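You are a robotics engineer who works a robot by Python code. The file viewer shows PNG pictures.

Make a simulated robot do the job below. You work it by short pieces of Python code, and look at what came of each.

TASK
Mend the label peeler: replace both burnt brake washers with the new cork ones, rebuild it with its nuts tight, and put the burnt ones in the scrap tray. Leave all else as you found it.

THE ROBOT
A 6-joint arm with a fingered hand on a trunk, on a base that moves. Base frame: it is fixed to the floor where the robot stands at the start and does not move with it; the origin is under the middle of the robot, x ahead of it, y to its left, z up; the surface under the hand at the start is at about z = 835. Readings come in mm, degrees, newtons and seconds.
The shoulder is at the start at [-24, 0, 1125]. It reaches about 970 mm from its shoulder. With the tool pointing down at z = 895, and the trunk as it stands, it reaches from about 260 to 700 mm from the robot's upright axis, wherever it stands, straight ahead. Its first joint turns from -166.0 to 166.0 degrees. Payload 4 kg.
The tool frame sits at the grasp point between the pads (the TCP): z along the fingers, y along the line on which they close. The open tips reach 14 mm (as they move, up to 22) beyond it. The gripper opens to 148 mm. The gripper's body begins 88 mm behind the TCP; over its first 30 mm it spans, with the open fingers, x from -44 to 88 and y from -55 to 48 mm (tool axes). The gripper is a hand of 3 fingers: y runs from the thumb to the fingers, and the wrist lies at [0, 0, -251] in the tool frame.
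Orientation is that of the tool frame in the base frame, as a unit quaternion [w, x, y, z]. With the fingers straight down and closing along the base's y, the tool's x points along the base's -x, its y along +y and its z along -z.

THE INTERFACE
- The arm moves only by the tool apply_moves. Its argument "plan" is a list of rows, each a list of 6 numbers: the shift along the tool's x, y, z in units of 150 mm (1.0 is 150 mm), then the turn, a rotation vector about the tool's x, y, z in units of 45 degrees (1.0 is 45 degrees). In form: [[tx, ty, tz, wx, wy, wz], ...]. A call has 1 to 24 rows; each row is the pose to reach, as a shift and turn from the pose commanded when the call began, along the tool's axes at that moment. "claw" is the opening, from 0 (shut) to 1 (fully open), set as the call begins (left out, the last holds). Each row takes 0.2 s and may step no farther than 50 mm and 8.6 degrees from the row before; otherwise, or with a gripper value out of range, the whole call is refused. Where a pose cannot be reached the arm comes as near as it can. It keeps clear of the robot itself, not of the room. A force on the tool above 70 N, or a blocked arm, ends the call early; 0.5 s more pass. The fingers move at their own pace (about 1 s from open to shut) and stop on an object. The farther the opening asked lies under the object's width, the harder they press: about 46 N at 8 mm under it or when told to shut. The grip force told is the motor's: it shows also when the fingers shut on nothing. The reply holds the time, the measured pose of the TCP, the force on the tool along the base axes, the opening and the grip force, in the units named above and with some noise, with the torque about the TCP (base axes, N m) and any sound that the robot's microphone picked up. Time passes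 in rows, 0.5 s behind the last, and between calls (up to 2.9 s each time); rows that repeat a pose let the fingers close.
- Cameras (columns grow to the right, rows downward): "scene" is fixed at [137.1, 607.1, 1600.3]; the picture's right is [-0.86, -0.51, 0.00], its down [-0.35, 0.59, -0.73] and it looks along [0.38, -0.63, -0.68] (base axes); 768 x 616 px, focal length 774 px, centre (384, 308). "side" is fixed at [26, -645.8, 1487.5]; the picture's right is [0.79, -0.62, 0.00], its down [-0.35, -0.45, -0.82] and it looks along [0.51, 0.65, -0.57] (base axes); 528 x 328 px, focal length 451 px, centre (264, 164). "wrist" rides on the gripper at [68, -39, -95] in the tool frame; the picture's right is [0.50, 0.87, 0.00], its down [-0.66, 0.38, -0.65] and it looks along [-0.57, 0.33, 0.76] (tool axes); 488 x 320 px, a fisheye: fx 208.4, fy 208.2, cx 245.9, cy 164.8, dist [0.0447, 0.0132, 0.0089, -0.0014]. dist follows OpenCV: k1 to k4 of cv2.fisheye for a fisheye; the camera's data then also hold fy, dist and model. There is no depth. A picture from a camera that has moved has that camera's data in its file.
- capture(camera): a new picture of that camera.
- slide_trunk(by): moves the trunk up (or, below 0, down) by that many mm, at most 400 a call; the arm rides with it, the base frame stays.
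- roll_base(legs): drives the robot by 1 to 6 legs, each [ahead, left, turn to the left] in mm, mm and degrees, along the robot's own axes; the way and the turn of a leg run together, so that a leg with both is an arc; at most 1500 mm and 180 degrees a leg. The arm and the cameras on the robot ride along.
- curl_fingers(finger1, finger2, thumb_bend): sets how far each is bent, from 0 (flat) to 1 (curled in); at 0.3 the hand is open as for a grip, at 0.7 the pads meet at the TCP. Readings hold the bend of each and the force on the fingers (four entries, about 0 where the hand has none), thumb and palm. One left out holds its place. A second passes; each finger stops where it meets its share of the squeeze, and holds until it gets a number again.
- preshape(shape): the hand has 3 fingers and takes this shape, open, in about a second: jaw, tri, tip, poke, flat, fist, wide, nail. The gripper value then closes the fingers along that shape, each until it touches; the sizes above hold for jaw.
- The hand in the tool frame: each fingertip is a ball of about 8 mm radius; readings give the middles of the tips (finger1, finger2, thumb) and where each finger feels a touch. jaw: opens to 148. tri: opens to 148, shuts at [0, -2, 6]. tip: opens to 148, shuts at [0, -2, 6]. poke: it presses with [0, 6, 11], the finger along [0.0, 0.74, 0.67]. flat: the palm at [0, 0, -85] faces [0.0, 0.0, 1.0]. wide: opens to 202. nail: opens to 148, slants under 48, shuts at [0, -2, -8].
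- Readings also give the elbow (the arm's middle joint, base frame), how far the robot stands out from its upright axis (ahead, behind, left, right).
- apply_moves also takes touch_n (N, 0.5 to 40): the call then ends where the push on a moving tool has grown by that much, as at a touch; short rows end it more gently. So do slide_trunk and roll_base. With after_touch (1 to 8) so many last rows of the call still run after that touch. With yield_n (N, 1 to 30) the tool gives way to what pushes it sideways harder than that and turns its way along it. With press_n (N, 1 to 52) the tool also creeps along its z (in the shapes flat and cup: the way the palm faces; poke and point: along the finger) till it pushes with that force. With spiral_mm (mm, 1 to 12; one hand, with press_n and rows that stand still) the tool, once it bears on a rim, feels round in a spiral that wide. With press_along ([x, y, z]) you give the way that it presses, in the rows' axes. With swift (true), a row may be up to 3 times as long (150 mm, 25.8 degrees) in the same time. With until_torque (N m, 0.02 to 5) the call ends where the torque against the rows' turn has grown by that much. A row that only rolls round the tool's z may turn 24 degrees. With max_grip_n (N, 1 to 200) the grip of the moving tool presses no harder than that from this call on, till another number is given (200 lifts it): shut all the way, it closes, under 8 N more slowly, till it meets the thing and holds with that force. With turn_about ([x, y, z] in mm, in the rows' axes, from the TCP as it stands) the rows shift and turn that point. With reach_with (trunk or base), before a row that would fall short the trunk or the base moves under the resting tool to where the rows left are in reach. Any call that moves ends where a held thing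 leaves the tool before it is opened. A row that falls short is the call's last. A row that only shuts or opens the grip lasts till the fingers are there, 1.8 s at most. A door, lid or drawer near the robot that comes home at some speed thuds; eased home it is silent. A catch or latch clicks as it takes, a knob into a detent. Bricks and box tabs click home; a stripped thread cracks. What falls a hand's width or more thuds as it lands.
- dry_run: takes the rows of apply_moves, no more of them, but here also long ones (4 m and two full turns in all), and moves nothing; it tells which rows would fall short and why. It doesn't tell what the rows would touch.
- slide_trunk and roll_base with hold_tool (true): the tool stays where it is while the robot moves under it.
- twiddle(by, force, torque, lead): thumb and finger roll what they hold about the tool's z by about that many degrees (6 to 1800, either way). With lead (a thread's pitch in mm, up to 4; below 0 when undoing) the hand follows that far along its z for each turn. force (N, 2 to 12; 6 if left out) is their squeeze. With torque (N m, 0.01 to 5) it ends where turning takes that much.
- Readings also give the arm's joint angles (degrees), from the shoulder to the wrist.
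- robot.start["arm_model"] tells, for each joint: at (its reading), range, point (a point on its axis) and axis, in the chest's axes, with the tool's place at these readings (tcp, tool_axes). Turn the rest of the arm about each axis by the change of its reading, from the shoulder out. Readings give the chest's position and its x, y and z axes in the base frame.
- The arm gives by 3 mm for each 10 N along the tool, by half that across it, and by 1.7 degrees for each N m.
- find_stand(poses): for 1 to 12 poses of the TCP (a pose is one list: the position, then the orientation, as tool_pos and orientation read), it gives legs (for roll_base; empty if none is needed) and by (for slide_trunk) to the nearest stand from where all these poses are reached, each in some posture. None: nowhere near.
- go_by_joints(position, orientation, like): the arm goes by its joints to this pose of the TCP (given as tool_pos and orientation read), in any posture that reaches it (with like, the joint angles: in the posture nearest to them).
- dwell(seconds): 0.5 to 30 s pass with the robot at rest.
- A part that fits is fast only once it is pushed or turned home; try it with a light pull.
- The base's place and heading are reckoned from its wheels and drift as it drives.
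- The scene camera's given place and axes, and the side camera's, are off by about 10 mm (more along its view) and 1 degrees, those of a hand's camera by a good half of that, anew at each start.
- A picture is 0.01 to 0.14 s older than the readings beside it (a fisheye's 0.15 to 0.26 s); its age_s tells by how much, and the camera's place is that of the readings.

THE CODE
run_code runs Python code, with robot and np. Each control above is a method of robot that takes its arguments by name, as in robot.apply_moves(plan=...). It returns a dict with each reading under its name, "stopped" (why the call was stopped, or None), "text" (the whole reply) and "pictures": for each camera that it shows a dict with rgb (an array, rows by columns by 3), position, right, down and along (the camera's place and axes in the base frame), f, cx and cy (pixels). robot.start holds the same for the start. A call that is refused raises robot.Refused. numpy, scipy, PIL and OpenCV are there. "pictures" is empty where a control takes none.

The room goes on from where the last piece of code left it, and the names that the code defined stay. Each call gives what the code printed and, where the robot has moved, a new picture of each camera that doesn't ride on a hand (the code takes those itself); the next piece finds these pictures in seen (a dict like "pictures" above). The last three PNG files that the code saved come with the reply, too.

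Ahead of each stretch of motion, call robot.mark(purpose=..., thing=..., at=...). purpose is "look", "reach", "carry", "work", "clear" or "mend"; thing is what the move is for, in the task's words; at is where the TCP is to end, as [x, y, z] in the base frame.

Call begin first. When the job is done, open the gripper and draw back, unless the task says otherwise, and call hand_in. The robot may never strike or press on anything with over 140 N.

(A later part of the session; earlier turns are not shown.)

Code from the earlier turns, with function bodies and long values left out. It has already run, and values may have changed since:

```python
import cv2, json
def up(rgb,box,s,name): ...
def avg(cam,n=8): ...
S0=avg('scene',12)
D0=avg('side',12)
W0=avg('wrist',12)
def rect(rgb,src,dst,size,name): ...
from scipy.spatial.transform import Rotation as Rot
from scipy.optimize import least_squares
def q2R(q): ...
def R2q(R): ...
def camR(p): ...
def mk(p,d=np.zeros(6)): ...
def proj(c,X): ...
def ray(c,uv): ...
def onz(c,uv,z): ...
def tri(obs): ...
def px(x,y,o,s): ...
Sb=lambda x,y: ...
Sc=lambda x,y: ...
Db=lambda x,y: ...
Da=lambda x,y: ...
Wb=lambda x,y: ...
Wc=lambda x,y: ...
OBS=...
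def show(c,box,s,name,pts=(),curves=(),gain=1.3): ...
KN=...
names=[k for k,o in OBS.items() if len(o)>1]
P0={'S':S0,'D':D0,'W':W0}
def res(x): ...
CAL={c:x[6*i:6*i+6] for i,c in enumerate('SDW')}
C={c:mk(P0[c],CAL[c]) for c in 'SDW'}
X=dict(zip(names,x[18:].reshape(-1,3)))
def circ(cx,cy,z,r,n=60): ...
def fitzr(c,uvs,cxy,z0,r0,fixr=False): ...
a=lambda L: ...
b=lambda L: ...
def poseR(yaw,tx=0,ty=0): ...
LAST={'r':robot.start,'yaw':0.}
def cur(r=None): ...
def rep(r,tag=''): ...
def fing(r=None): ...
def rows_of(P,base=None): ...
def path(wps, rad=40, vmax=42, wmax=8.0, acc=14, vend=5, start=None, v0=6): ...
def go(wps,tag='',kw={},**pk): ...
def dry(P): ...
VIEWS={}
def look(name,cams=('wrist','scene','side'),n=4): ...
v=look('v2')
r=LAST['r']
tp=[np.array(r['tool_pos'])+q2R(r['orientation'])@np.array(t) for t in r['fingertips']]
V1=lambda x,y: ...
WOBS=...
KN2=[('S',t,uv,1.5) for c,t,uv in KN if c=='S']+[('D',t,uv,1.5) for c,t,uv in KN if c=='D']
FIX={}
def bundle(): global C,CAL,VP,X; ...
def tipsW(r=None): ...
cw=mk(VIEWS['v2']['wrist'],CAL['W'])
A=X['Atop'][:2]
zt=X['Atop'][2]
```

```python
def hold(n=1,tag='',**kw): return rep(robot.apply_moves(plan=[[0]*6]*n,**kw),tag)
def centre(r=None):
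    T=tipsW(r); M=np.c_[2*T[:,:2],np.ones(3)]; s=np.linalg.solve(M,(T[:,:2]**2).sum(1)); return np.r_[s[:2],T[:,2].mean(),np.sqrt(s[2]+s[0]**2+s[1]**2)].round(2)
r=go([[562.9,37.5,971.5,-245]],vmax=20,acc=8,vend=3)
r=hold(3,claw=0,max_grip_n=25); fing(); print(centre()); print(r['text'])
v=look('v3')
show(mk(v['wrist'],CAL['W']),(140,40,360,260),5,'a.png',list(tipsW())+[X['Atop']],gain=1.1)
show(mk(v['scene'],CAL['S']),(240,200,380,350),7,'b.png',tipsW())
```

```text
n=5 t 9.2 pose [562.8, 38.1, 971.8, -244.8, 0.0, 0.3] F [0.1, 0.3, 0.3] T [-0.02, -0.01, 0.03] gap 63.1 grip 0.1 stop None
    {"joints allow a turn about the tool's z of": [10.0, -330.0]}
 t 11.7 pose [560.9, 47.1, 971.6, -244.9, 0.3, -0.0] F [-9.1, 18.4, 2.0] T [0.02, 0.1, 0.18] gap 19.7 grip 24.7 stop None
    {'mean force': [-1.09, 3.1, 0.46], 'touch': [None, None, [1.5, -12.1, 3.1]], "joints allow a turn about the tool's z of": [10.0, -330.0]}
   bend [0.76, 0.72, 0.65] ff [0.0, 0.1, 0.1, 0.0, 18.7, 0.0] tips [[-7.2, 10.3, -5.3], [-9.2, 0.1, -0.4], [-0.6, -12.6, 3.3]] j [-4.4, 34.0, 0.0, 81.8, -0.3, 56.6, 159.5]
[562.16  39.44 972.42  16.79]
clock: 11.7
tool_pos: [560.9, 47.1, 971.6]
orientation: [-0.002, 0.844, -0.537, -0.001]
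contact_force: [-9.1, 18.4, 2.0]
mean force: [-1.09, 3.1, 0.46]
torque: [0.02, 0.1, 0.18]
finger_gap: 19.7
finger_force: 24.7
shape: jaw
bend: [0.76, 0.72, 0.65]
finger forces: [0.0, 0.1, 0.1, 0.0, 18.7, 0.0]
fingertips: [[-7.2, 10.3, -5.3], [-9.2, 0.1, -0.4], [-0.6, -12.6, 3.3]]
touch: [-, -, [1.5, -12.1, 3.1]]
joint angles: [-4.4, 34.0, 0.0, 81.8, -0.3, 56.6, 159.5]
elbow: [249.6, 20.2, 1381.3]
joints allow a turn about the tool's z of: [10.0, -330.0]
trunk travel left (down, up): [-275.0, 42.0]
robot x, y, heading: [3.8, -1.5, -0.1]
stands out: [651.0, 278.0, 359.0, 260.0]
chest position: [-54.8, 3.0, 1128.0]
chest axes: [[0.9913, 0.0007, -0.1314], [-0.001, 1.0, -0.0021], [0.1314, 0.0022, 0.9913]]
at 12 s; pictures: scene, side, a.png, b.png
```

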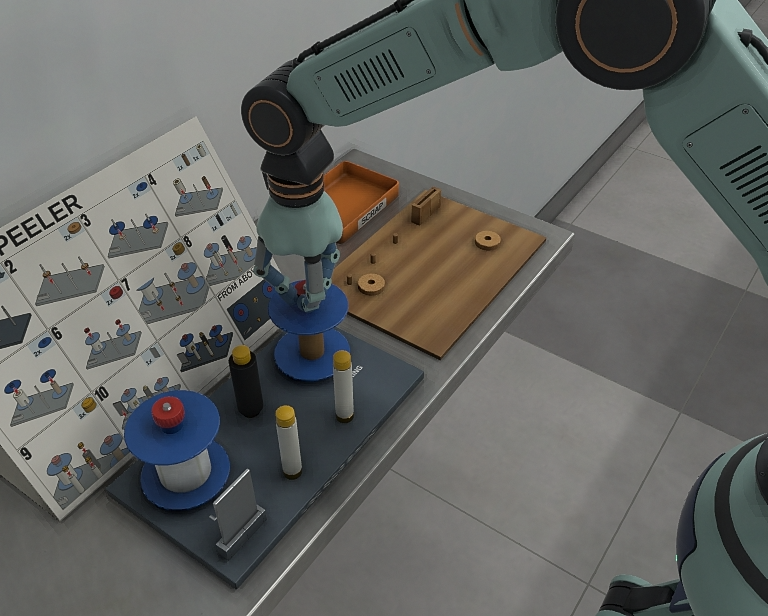

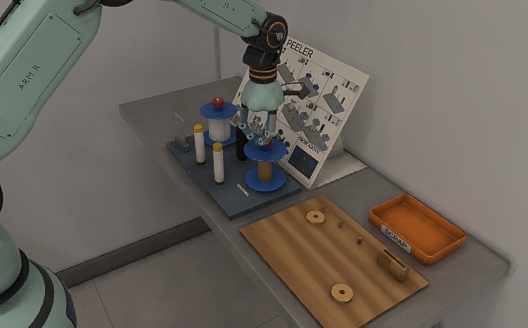

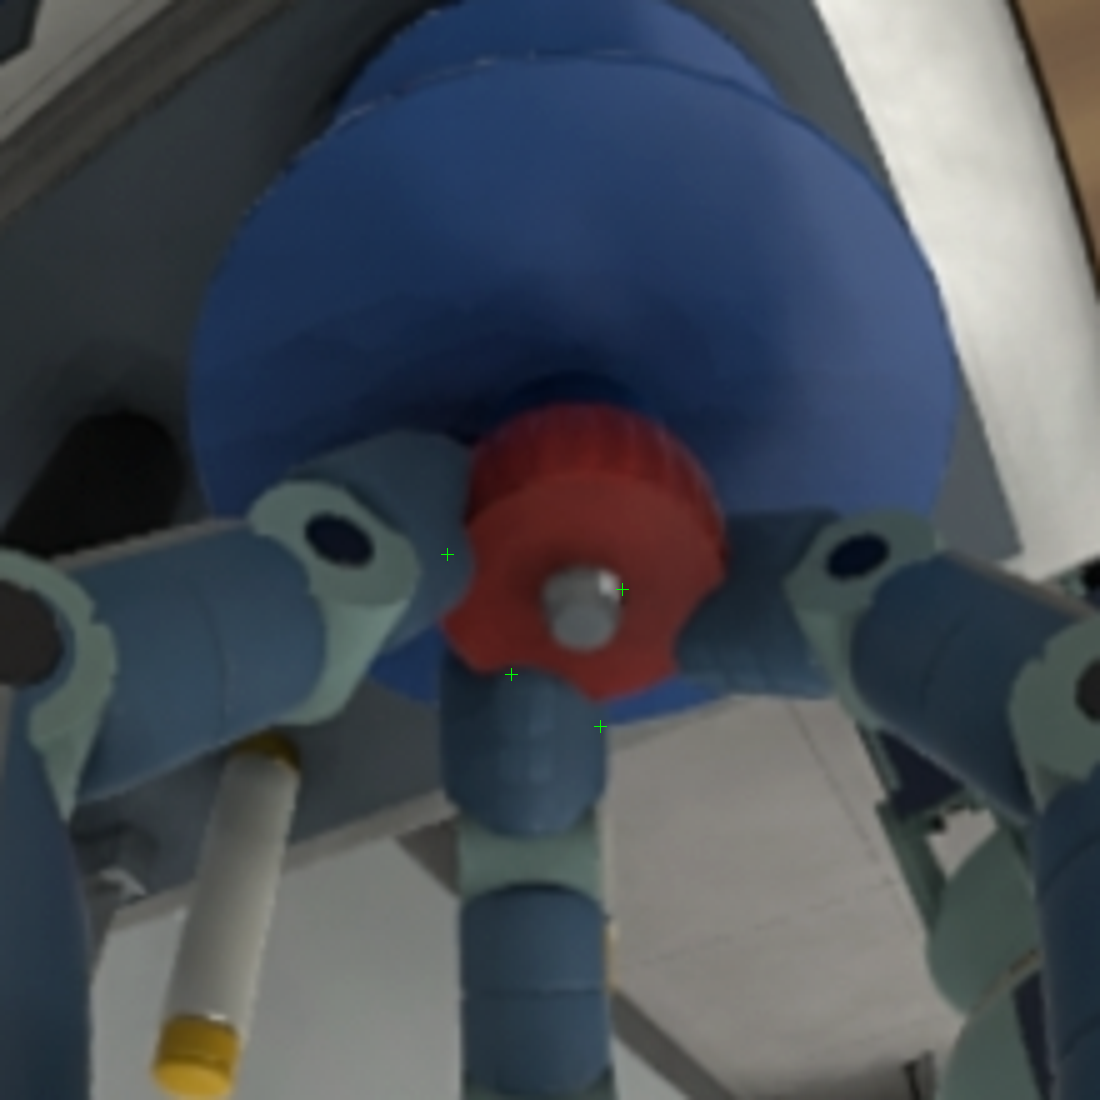

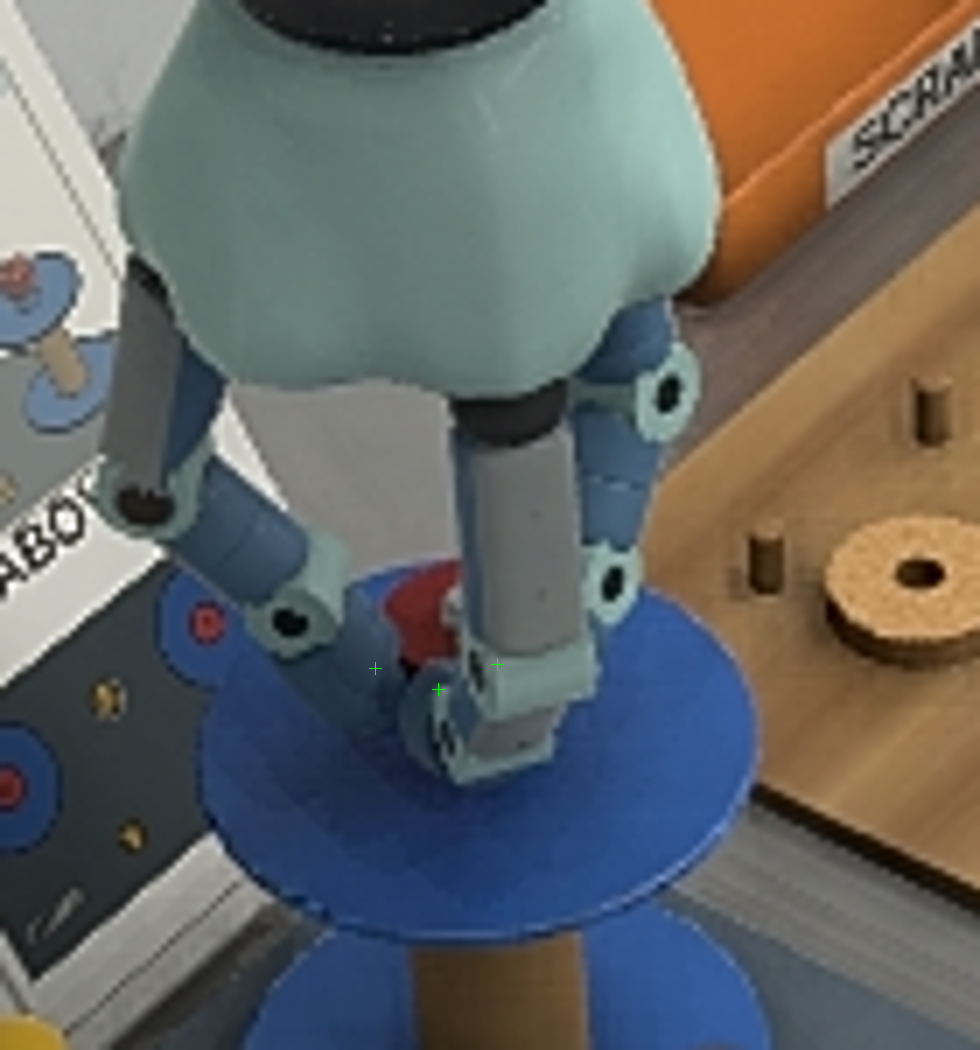

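```python
r=rep(robot.dwell(seconds=0.5)); fing(); print(centre())
v=look('v3')
print(v['wrist']['position'])
show(mk(v['wrist'],CAL['W']),(140,40,360,260),5,'a.png',list(tipsW())+[X['Atop']],gain=1.1)
show(mk(v['scene'],CAL['S']),(240,200,380,350),7,'b.png',tipsW())
show(mk(v['side'],CAL['D']),(225,80,305,170),11,'c.png',tipsW())
```

```text
t 12.2 pose [564.1, 49.6, 973.9, -244.8, 0.4, -0.5] F [5.8, 20.3, 1.2] T [-0.07, -0.08, 0.12] gap 7.4 grip 25.1 stop None
    {'mean force': [-0.41, 22.89, 3.7], 'touch': [None, None, [0.4, -6.5, 4.0]]}
   bend [0.79, 0.75, 0.69] ff [0.0, 0.0, 0.1, 0.0, 33.8, 0.1] tips [[-9.5, 0.5, -7.5], [-6.8, -9.8, -3.2], [0.4, -3.7, -0.5]] j [-4.5, 34.1, 0.0, 81.1, -0.2, 56.7, 159.5]
[565.28  56.3  977.69   5.97]
[ 628.1    3.8 1069.7]
at 13 s; pictures: scene, side, a.png, b.png, c.png
```

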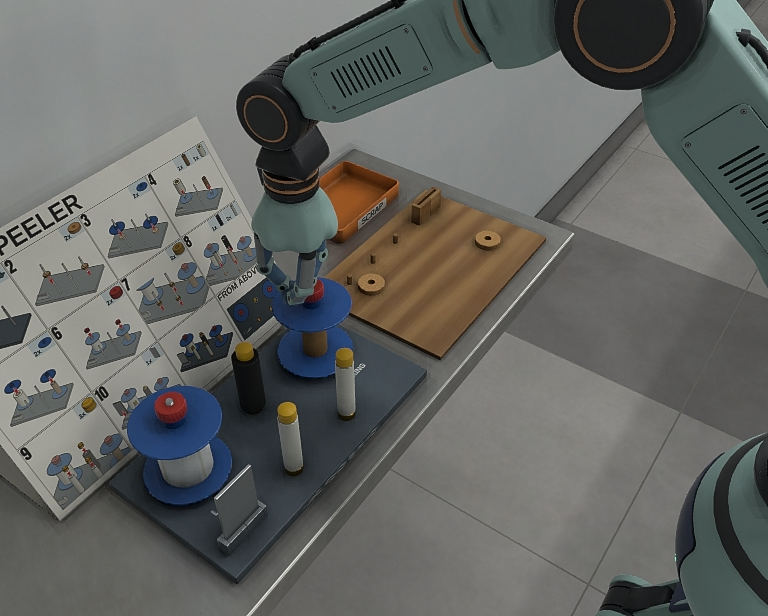

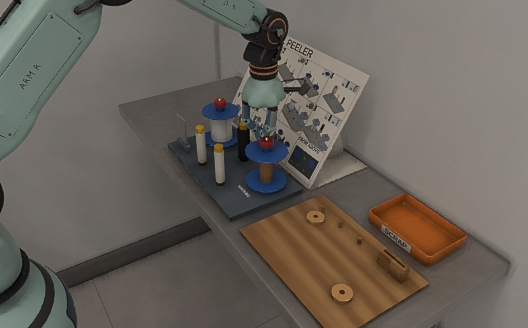

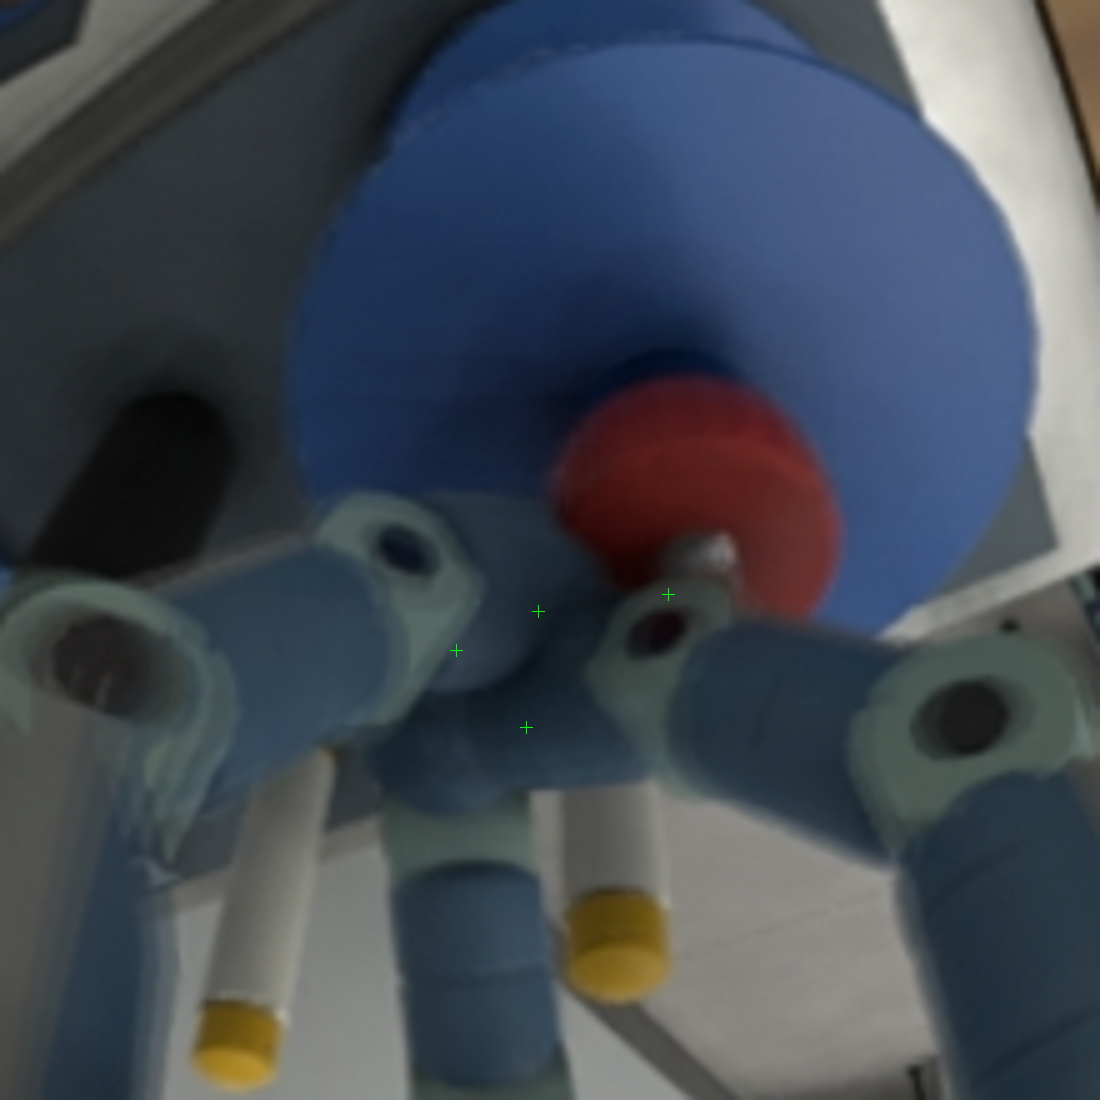

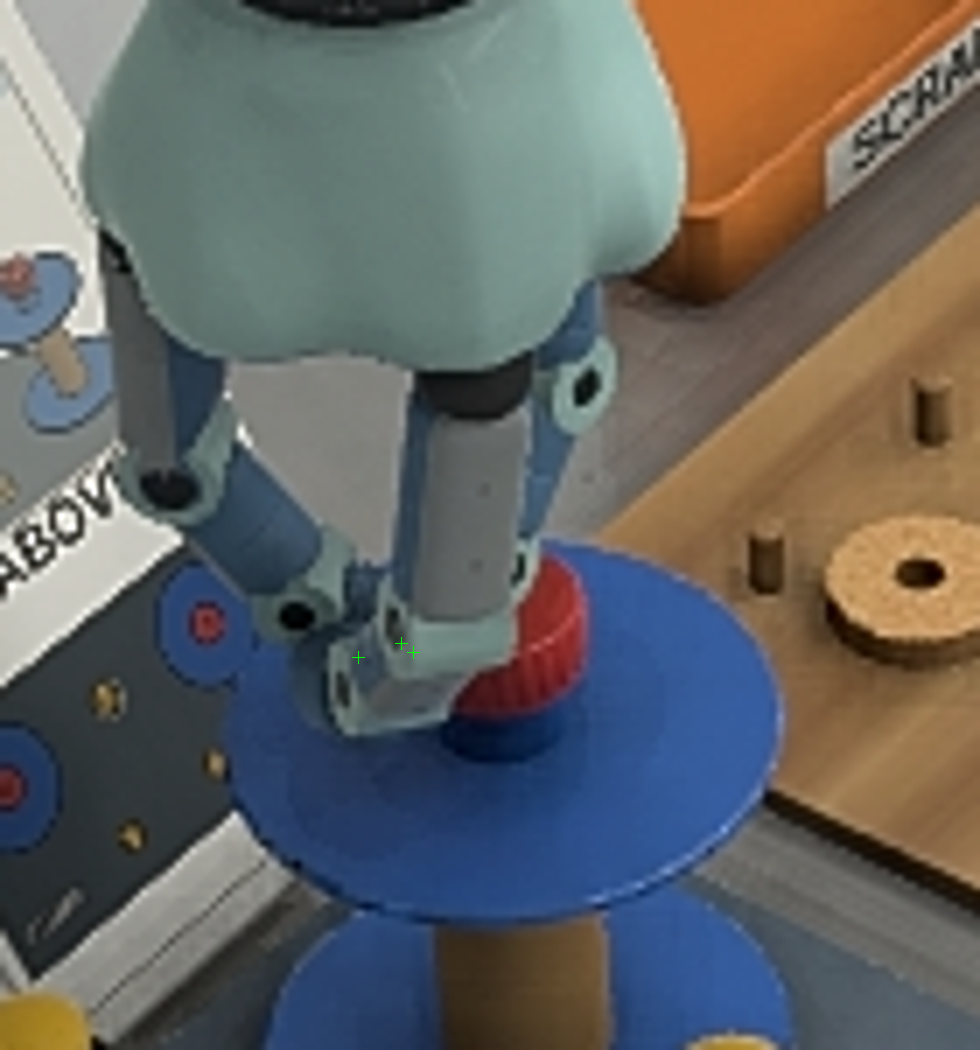

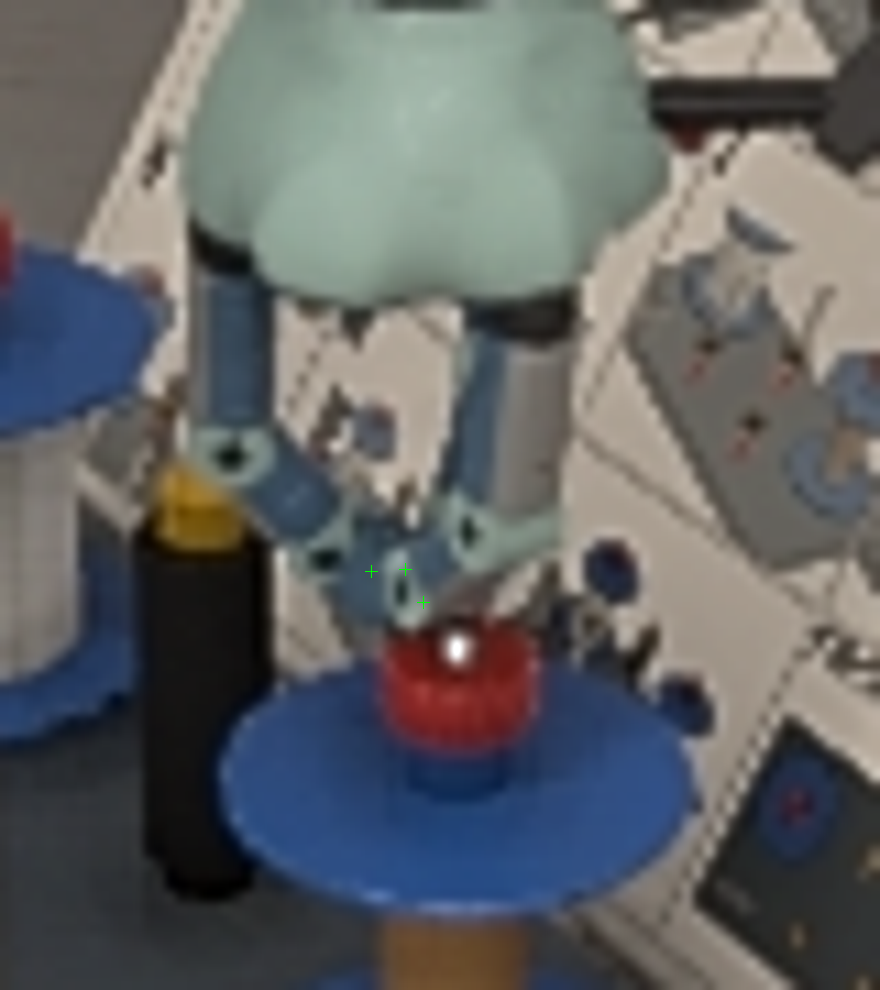

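```python
robot.mark(purpose='mend',thing='nut of the backing reel',at=[563,38,992])
r=rep(robot.apply_moves(plan=[[0,0,-d/150,0,0,0] for d in (5,12,17,20,20)],claw=0.42)); fing()
v=look('v4',n=8)
show(mk(v['wrist'],CAL['W']),(140,20,360,240),6,'a.png',list(tipsW())+[X['Atop']],gain=1.1)
show(mk(v['scene'],CAL['S']),(90,200,440,600),3.5,'b.png',list(tipsW())+list(X.values()))
show(mk(v['side'],CAL['D']),(160,60,340,230),7,'c.png',list(tipsW())+list(X.values()))
```

```text
t 14.1 pose [564.7, 38.3, 991.7, -245.0, 0.1, -0.2] F [-0.3, -0.3, 0.4] T [-0.03, 0.0, -0.02] gap 63.3 grip 0.0 stop None
    {"joints allow a turn about the tool's z of": [10.0, -330.0]}
   bend [0.53, 0.53, 0.53] ff [0.0, 0.0, 0.0, 0.1, 0.0, 0.0] tips [[34.8, 19.6, 6.3], [-32.9, 19.2, 6.3], [0.9, -39.0, 6.3]] j [-3.9, 32.9, 0.0, 80.1, -0.5, 59.3, 159.1]
at 14 s; pictures: scene, side, a.png, b.png, c.png
```

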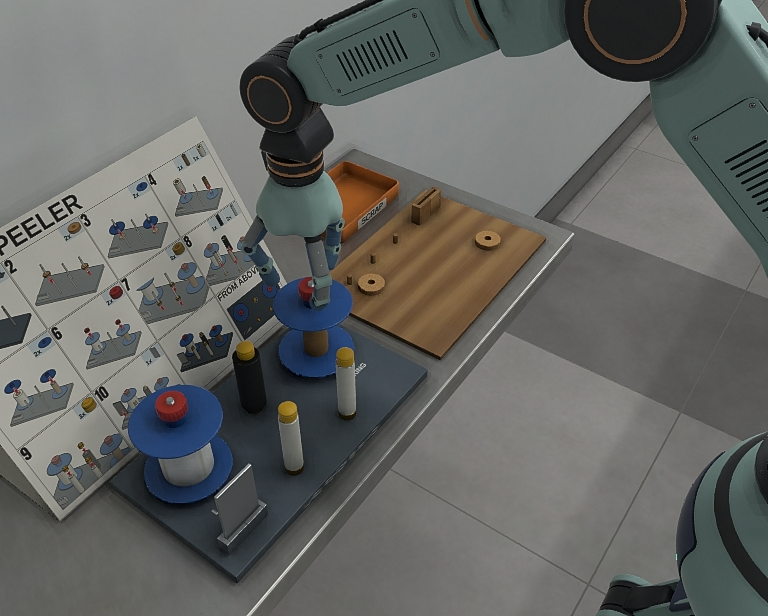

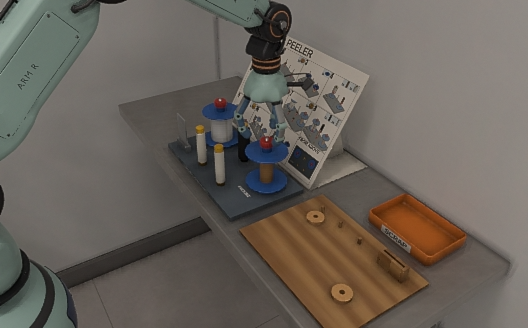

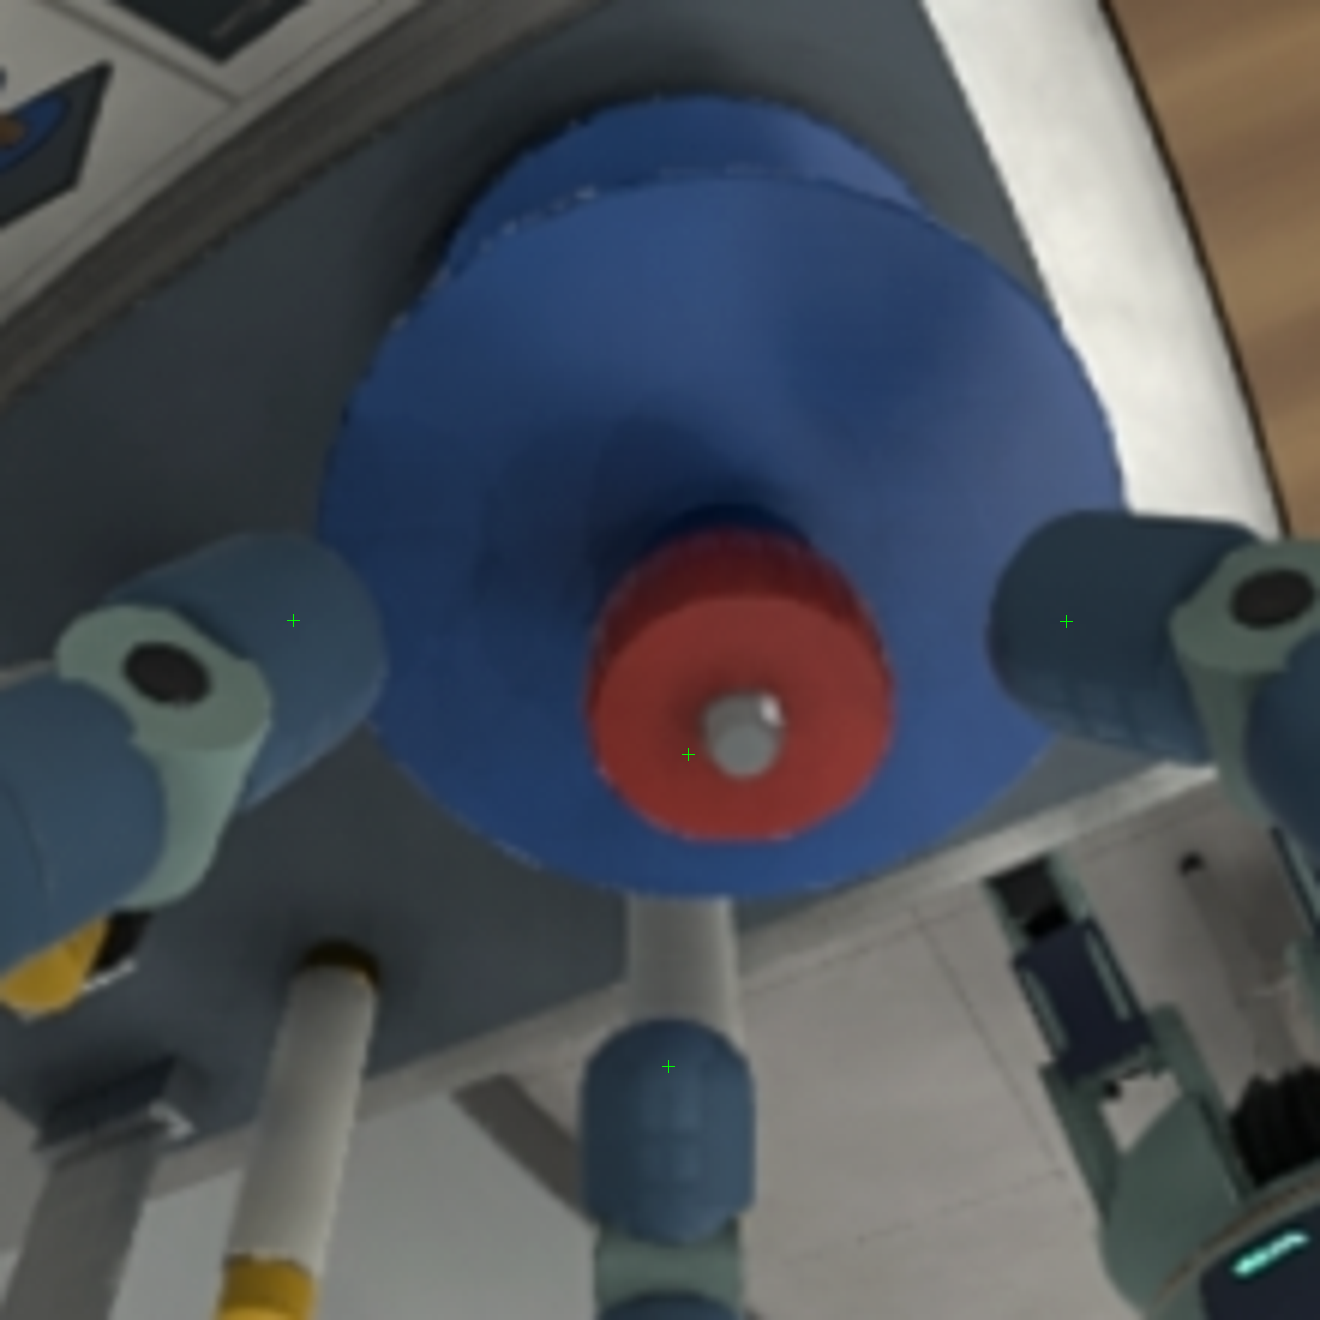

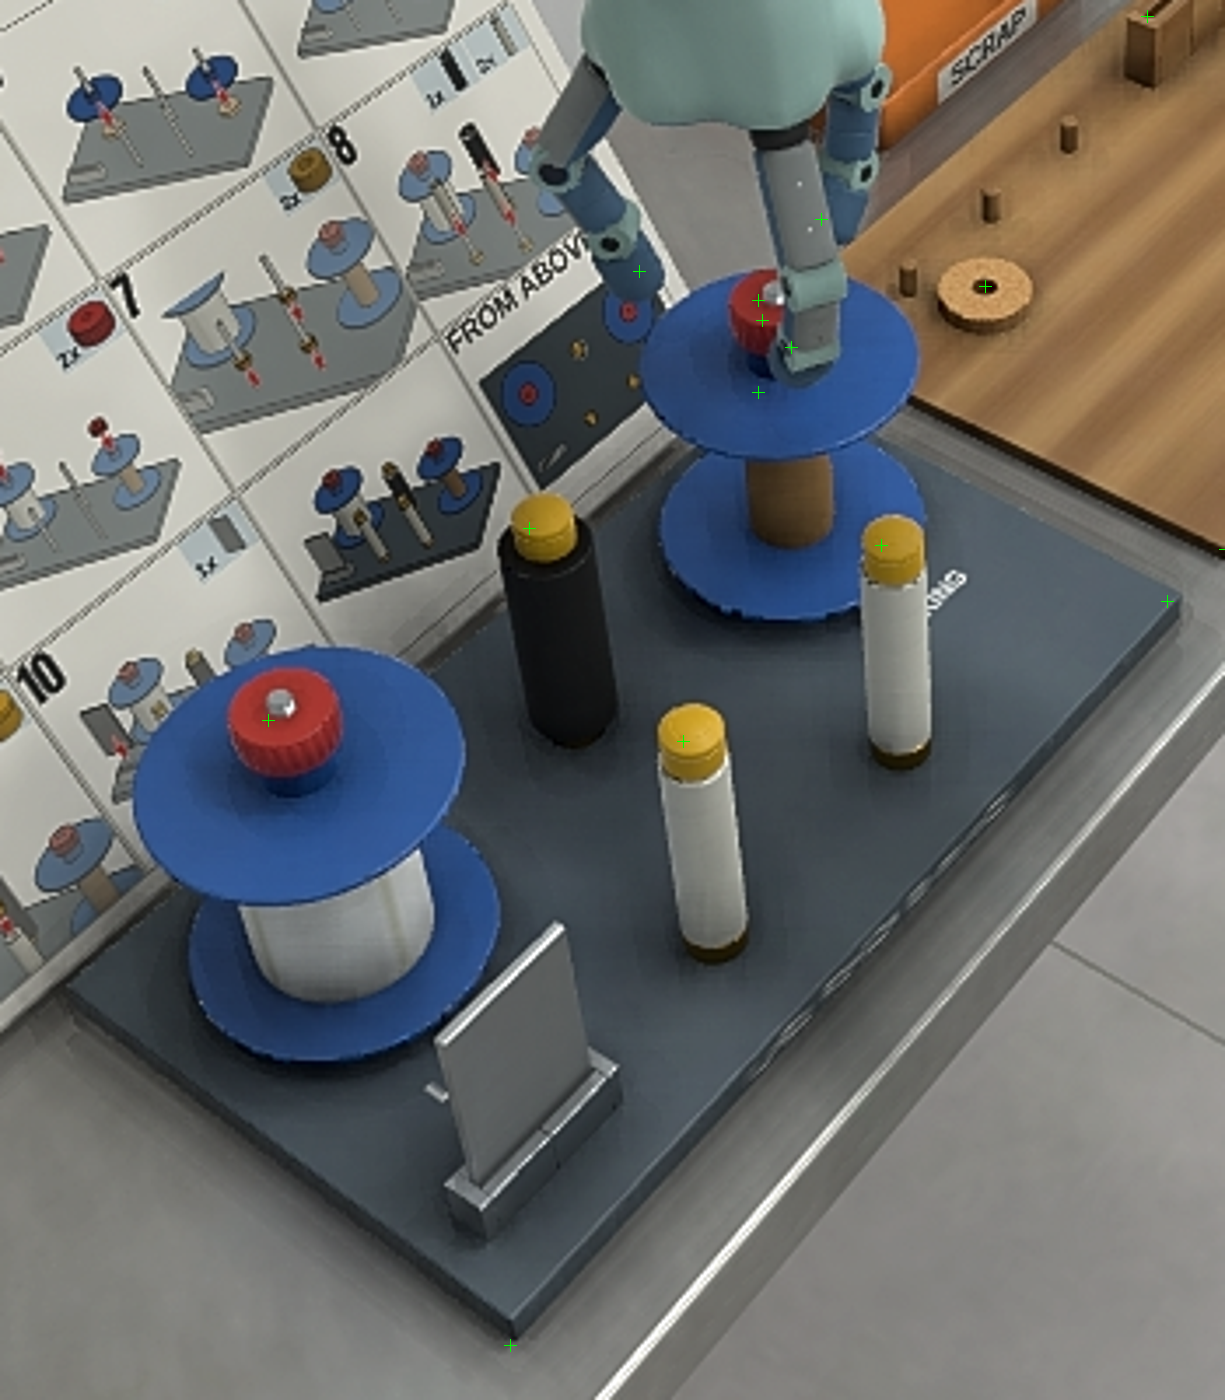

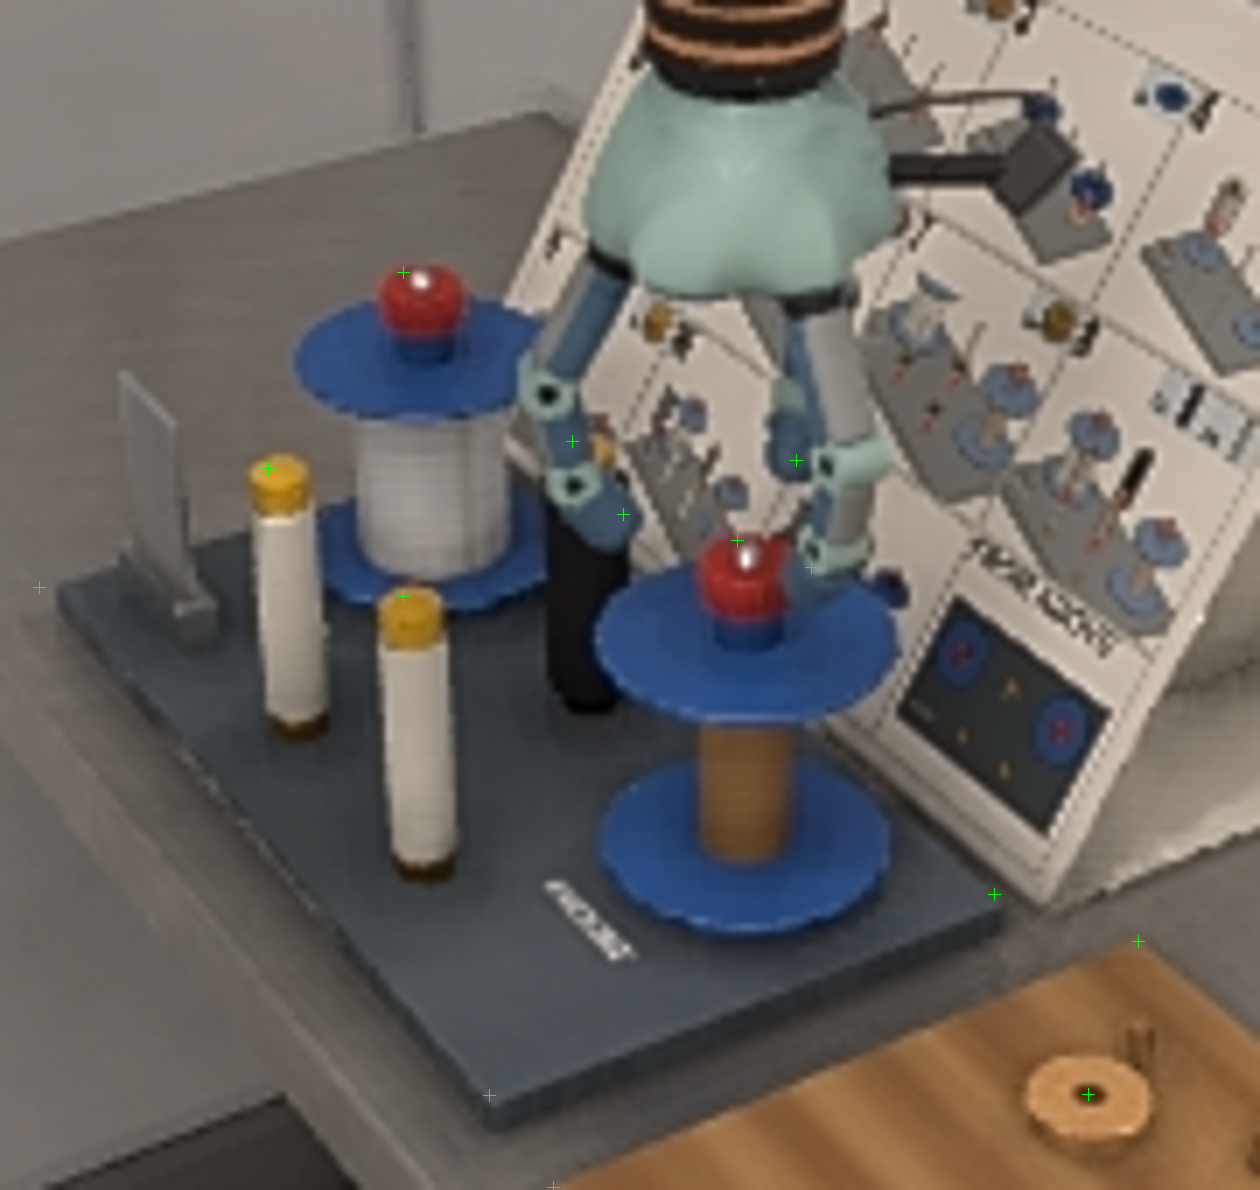

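```python
def track(im0,im1,uv,h=7,srch=14):
    s=6; g=lambda im,c,hh: cv2.resize(cv2.getRectSubPix(im.astype(np.float32),(2*hh+1,2*hh+1),(c[0]-.5,c[1]-.5)),None,fx=s,fy=s,interpolation=cv2.INTER_CUBIC)
    m=cv2.matchTemplate(g(im1,uv,h+srch),g(im0,uv,h),cv2.TM_CCOEFF_NORMED); _,mx,_,loc=cv2.minMaxLoc(m)
    return np.array(uv)+np.array(loc)/s-srch,mx
PEEL=['Atop','Btop','cap1','cap2','cap3','pl_nr','pl_nl','pl_fr']
def mv(P,d):
    P=np.array(P,float); c=X['Atop']; return (P-c)@Rot.from_euler('z',d[2],degrees=True).as_matrix().T+c+[d[0],d[1],0]
def peelpose(v,keys=PEEL,thr=0.9,d0=np.zeros(3),verbose=True):
    obs=[]
    for c,cam in (('S','scene'),('D','side')):
        for k in keys:
            if c in OBS[k]:
                u0=proj(C[c],X[k])[0]; u,q=track(P0[c]['rgb'],v[cam]['rgb'],u0,h=7 if c=='S' else 4)
                if q>thr: obs.append((c,k,u))
    s=least_squares(lambda d:np.concatenate([proj(C[c],mv(X[k],d))[0]-u for c,k,u in obs]),d0,loss='soft_l1',f_scale=0.3)
    if verbose: print('peeler shift',s.x.round(2),[(c,k,e.round(1).tolist()) for (c,k,u),e in zip(obs,s.fun.reshape(-1,2))])
    return s.x
DP=peelpose(VIEWS['v4'])
print(mv(X['Atop'],DP),mv(X['Btop'],DP))
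cw=mk(VIEWS['v4']['wrist'],CAL['W']); print(onz(cw,[px(743,742,(140,20),6)],976))
A=mv(X['Atop'],DP)[:2]
show(cw,(170,20,340,190),8,'a.png',[mv(X['Atop'],DP)],[circ(*A,973,16),circ(*A,958,16),circ(*A,944,50),circ(*A,862,50)],gain=1.2)
```

```text
peeler shift [-1.45 -7.34 -0.91] [('S', 'Btop', [0.1, 0.1]), ('S', 'cap1', [-0.1, 0.0]), ('S', 'cap2', [0.1, -0.1]), ('S', 'cap3', [-0.0, -0.4]), ('S', 'pl_nr', [-0.1, -0.0]), ('S', 'pl_nl', [-0.1, 0.2]), ('D', 'Btop', [-0.0, 0.2]), ('D', 'cap1', [-0.1, -0.0]), ('D', 'cap2', [0.0, 0.0]), ('D', 'pl_nr', [0.1, -0.0]), ('D', 'pl_nl', [0.1, -0.0]), ('D', 'pl_fr', [-0.5, 0.4])]
[561.44633571  30.18428044 975.91953461] [584.5020488 258.8755034 975.9420072]
[[561.06672304  32.10465861 976.        ]]
at 14 s; pictures: a.png
```

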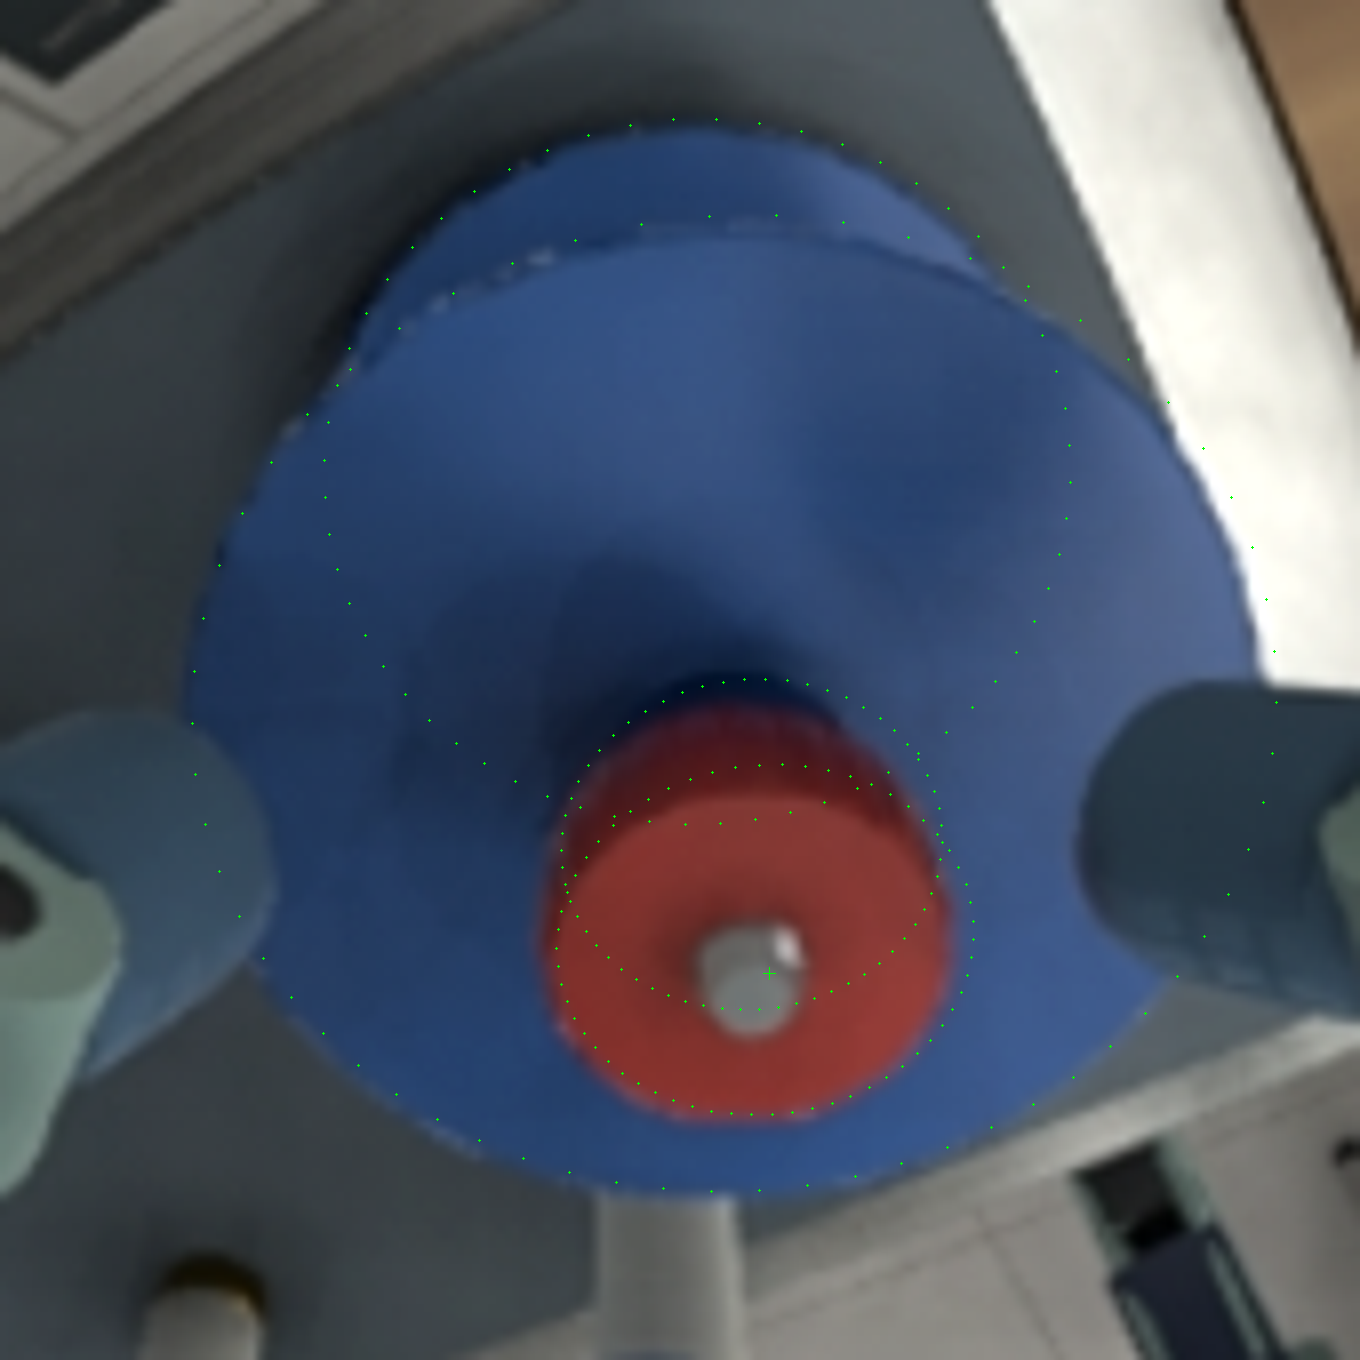

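```python
print([robot.capture(camera='wrist')['pictures']['wrist']['position'].tolist() for _ in range(4)])
robot.mark(purpose='reach',thing='nut of the backing reel',at=[561,32,968])
r=rep(robot.preshape(shape='tip')); fing()
r=go([[561.2,31.6,980,-245],[561.2,31.6,968,-245]],rad=8,vmax=10,acc=5,vend=3,v0=3,kw=dict(claw=42/148,max_grip_n=8)); fing(); print(centre())
v=look('v5')
show(mk(v['wrist'],CAL['W']),(140,40,360,260),5,'a.png',list(tipsW())+[mv(X['Atop'],DP)],gain=1.1)
show(mk(v['scene'],CAL['S']),(240,200,380,350),7,'b.png',tipsW())
```

```text
[[627.4, -6.6, 1088.2], [627.4, -6.6, 1088.2], [627.4, -6.6, 1088.2], [627.4, -6.6, 1088.2]]
 t 15.0 pose [564.5, 38.4, 991.7, -245.0, 0.1, -0.2] F [-0.7, -0.3, -0.5] T [0.01, -0.03, 0.01] gap 139.4 grip 0.1 stop None
   bend [0.3, 0.3, 0.33] ff [0.1, 0.0, 0.0, 0.1, 0.0, 0.0] tips [[71.0, 40.8, 6.2], [-70.5, 40.6, 7.1], [-0.2, -80.4, 6.0]] j [-3.9, 32.9, 0.0, 80.1, -0.5, 59.3, 159.1]
 n=4 t 16.4 pose [559.1, 31.0, 968.4, -245.0, 0.1, -0.2] F [-0.4, 0.3, 0.0] T [0.02, 0.01, -0.01] gap 85.6 grip 0.1 stop None
    {"joints allow a turn about the tool's z of": [10.0, -330.0]}
   bend [0.5, 0.5, 0.44] ff [0.0, 0.1, 0.1, 0.1, 0.0, 0.0] tips [[38.0, 22.1, 6.2], [-39.0, 22.3, 6.2], [-0.2, -53.9, 6.0]] j [-3.1, 34.0, 0.0, 82.4, -0.4, 55.9, 158.3]
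[564.42  34.12 962.28  47.79]
at 17 s; pictures: scene, side, a.png, b.png
```

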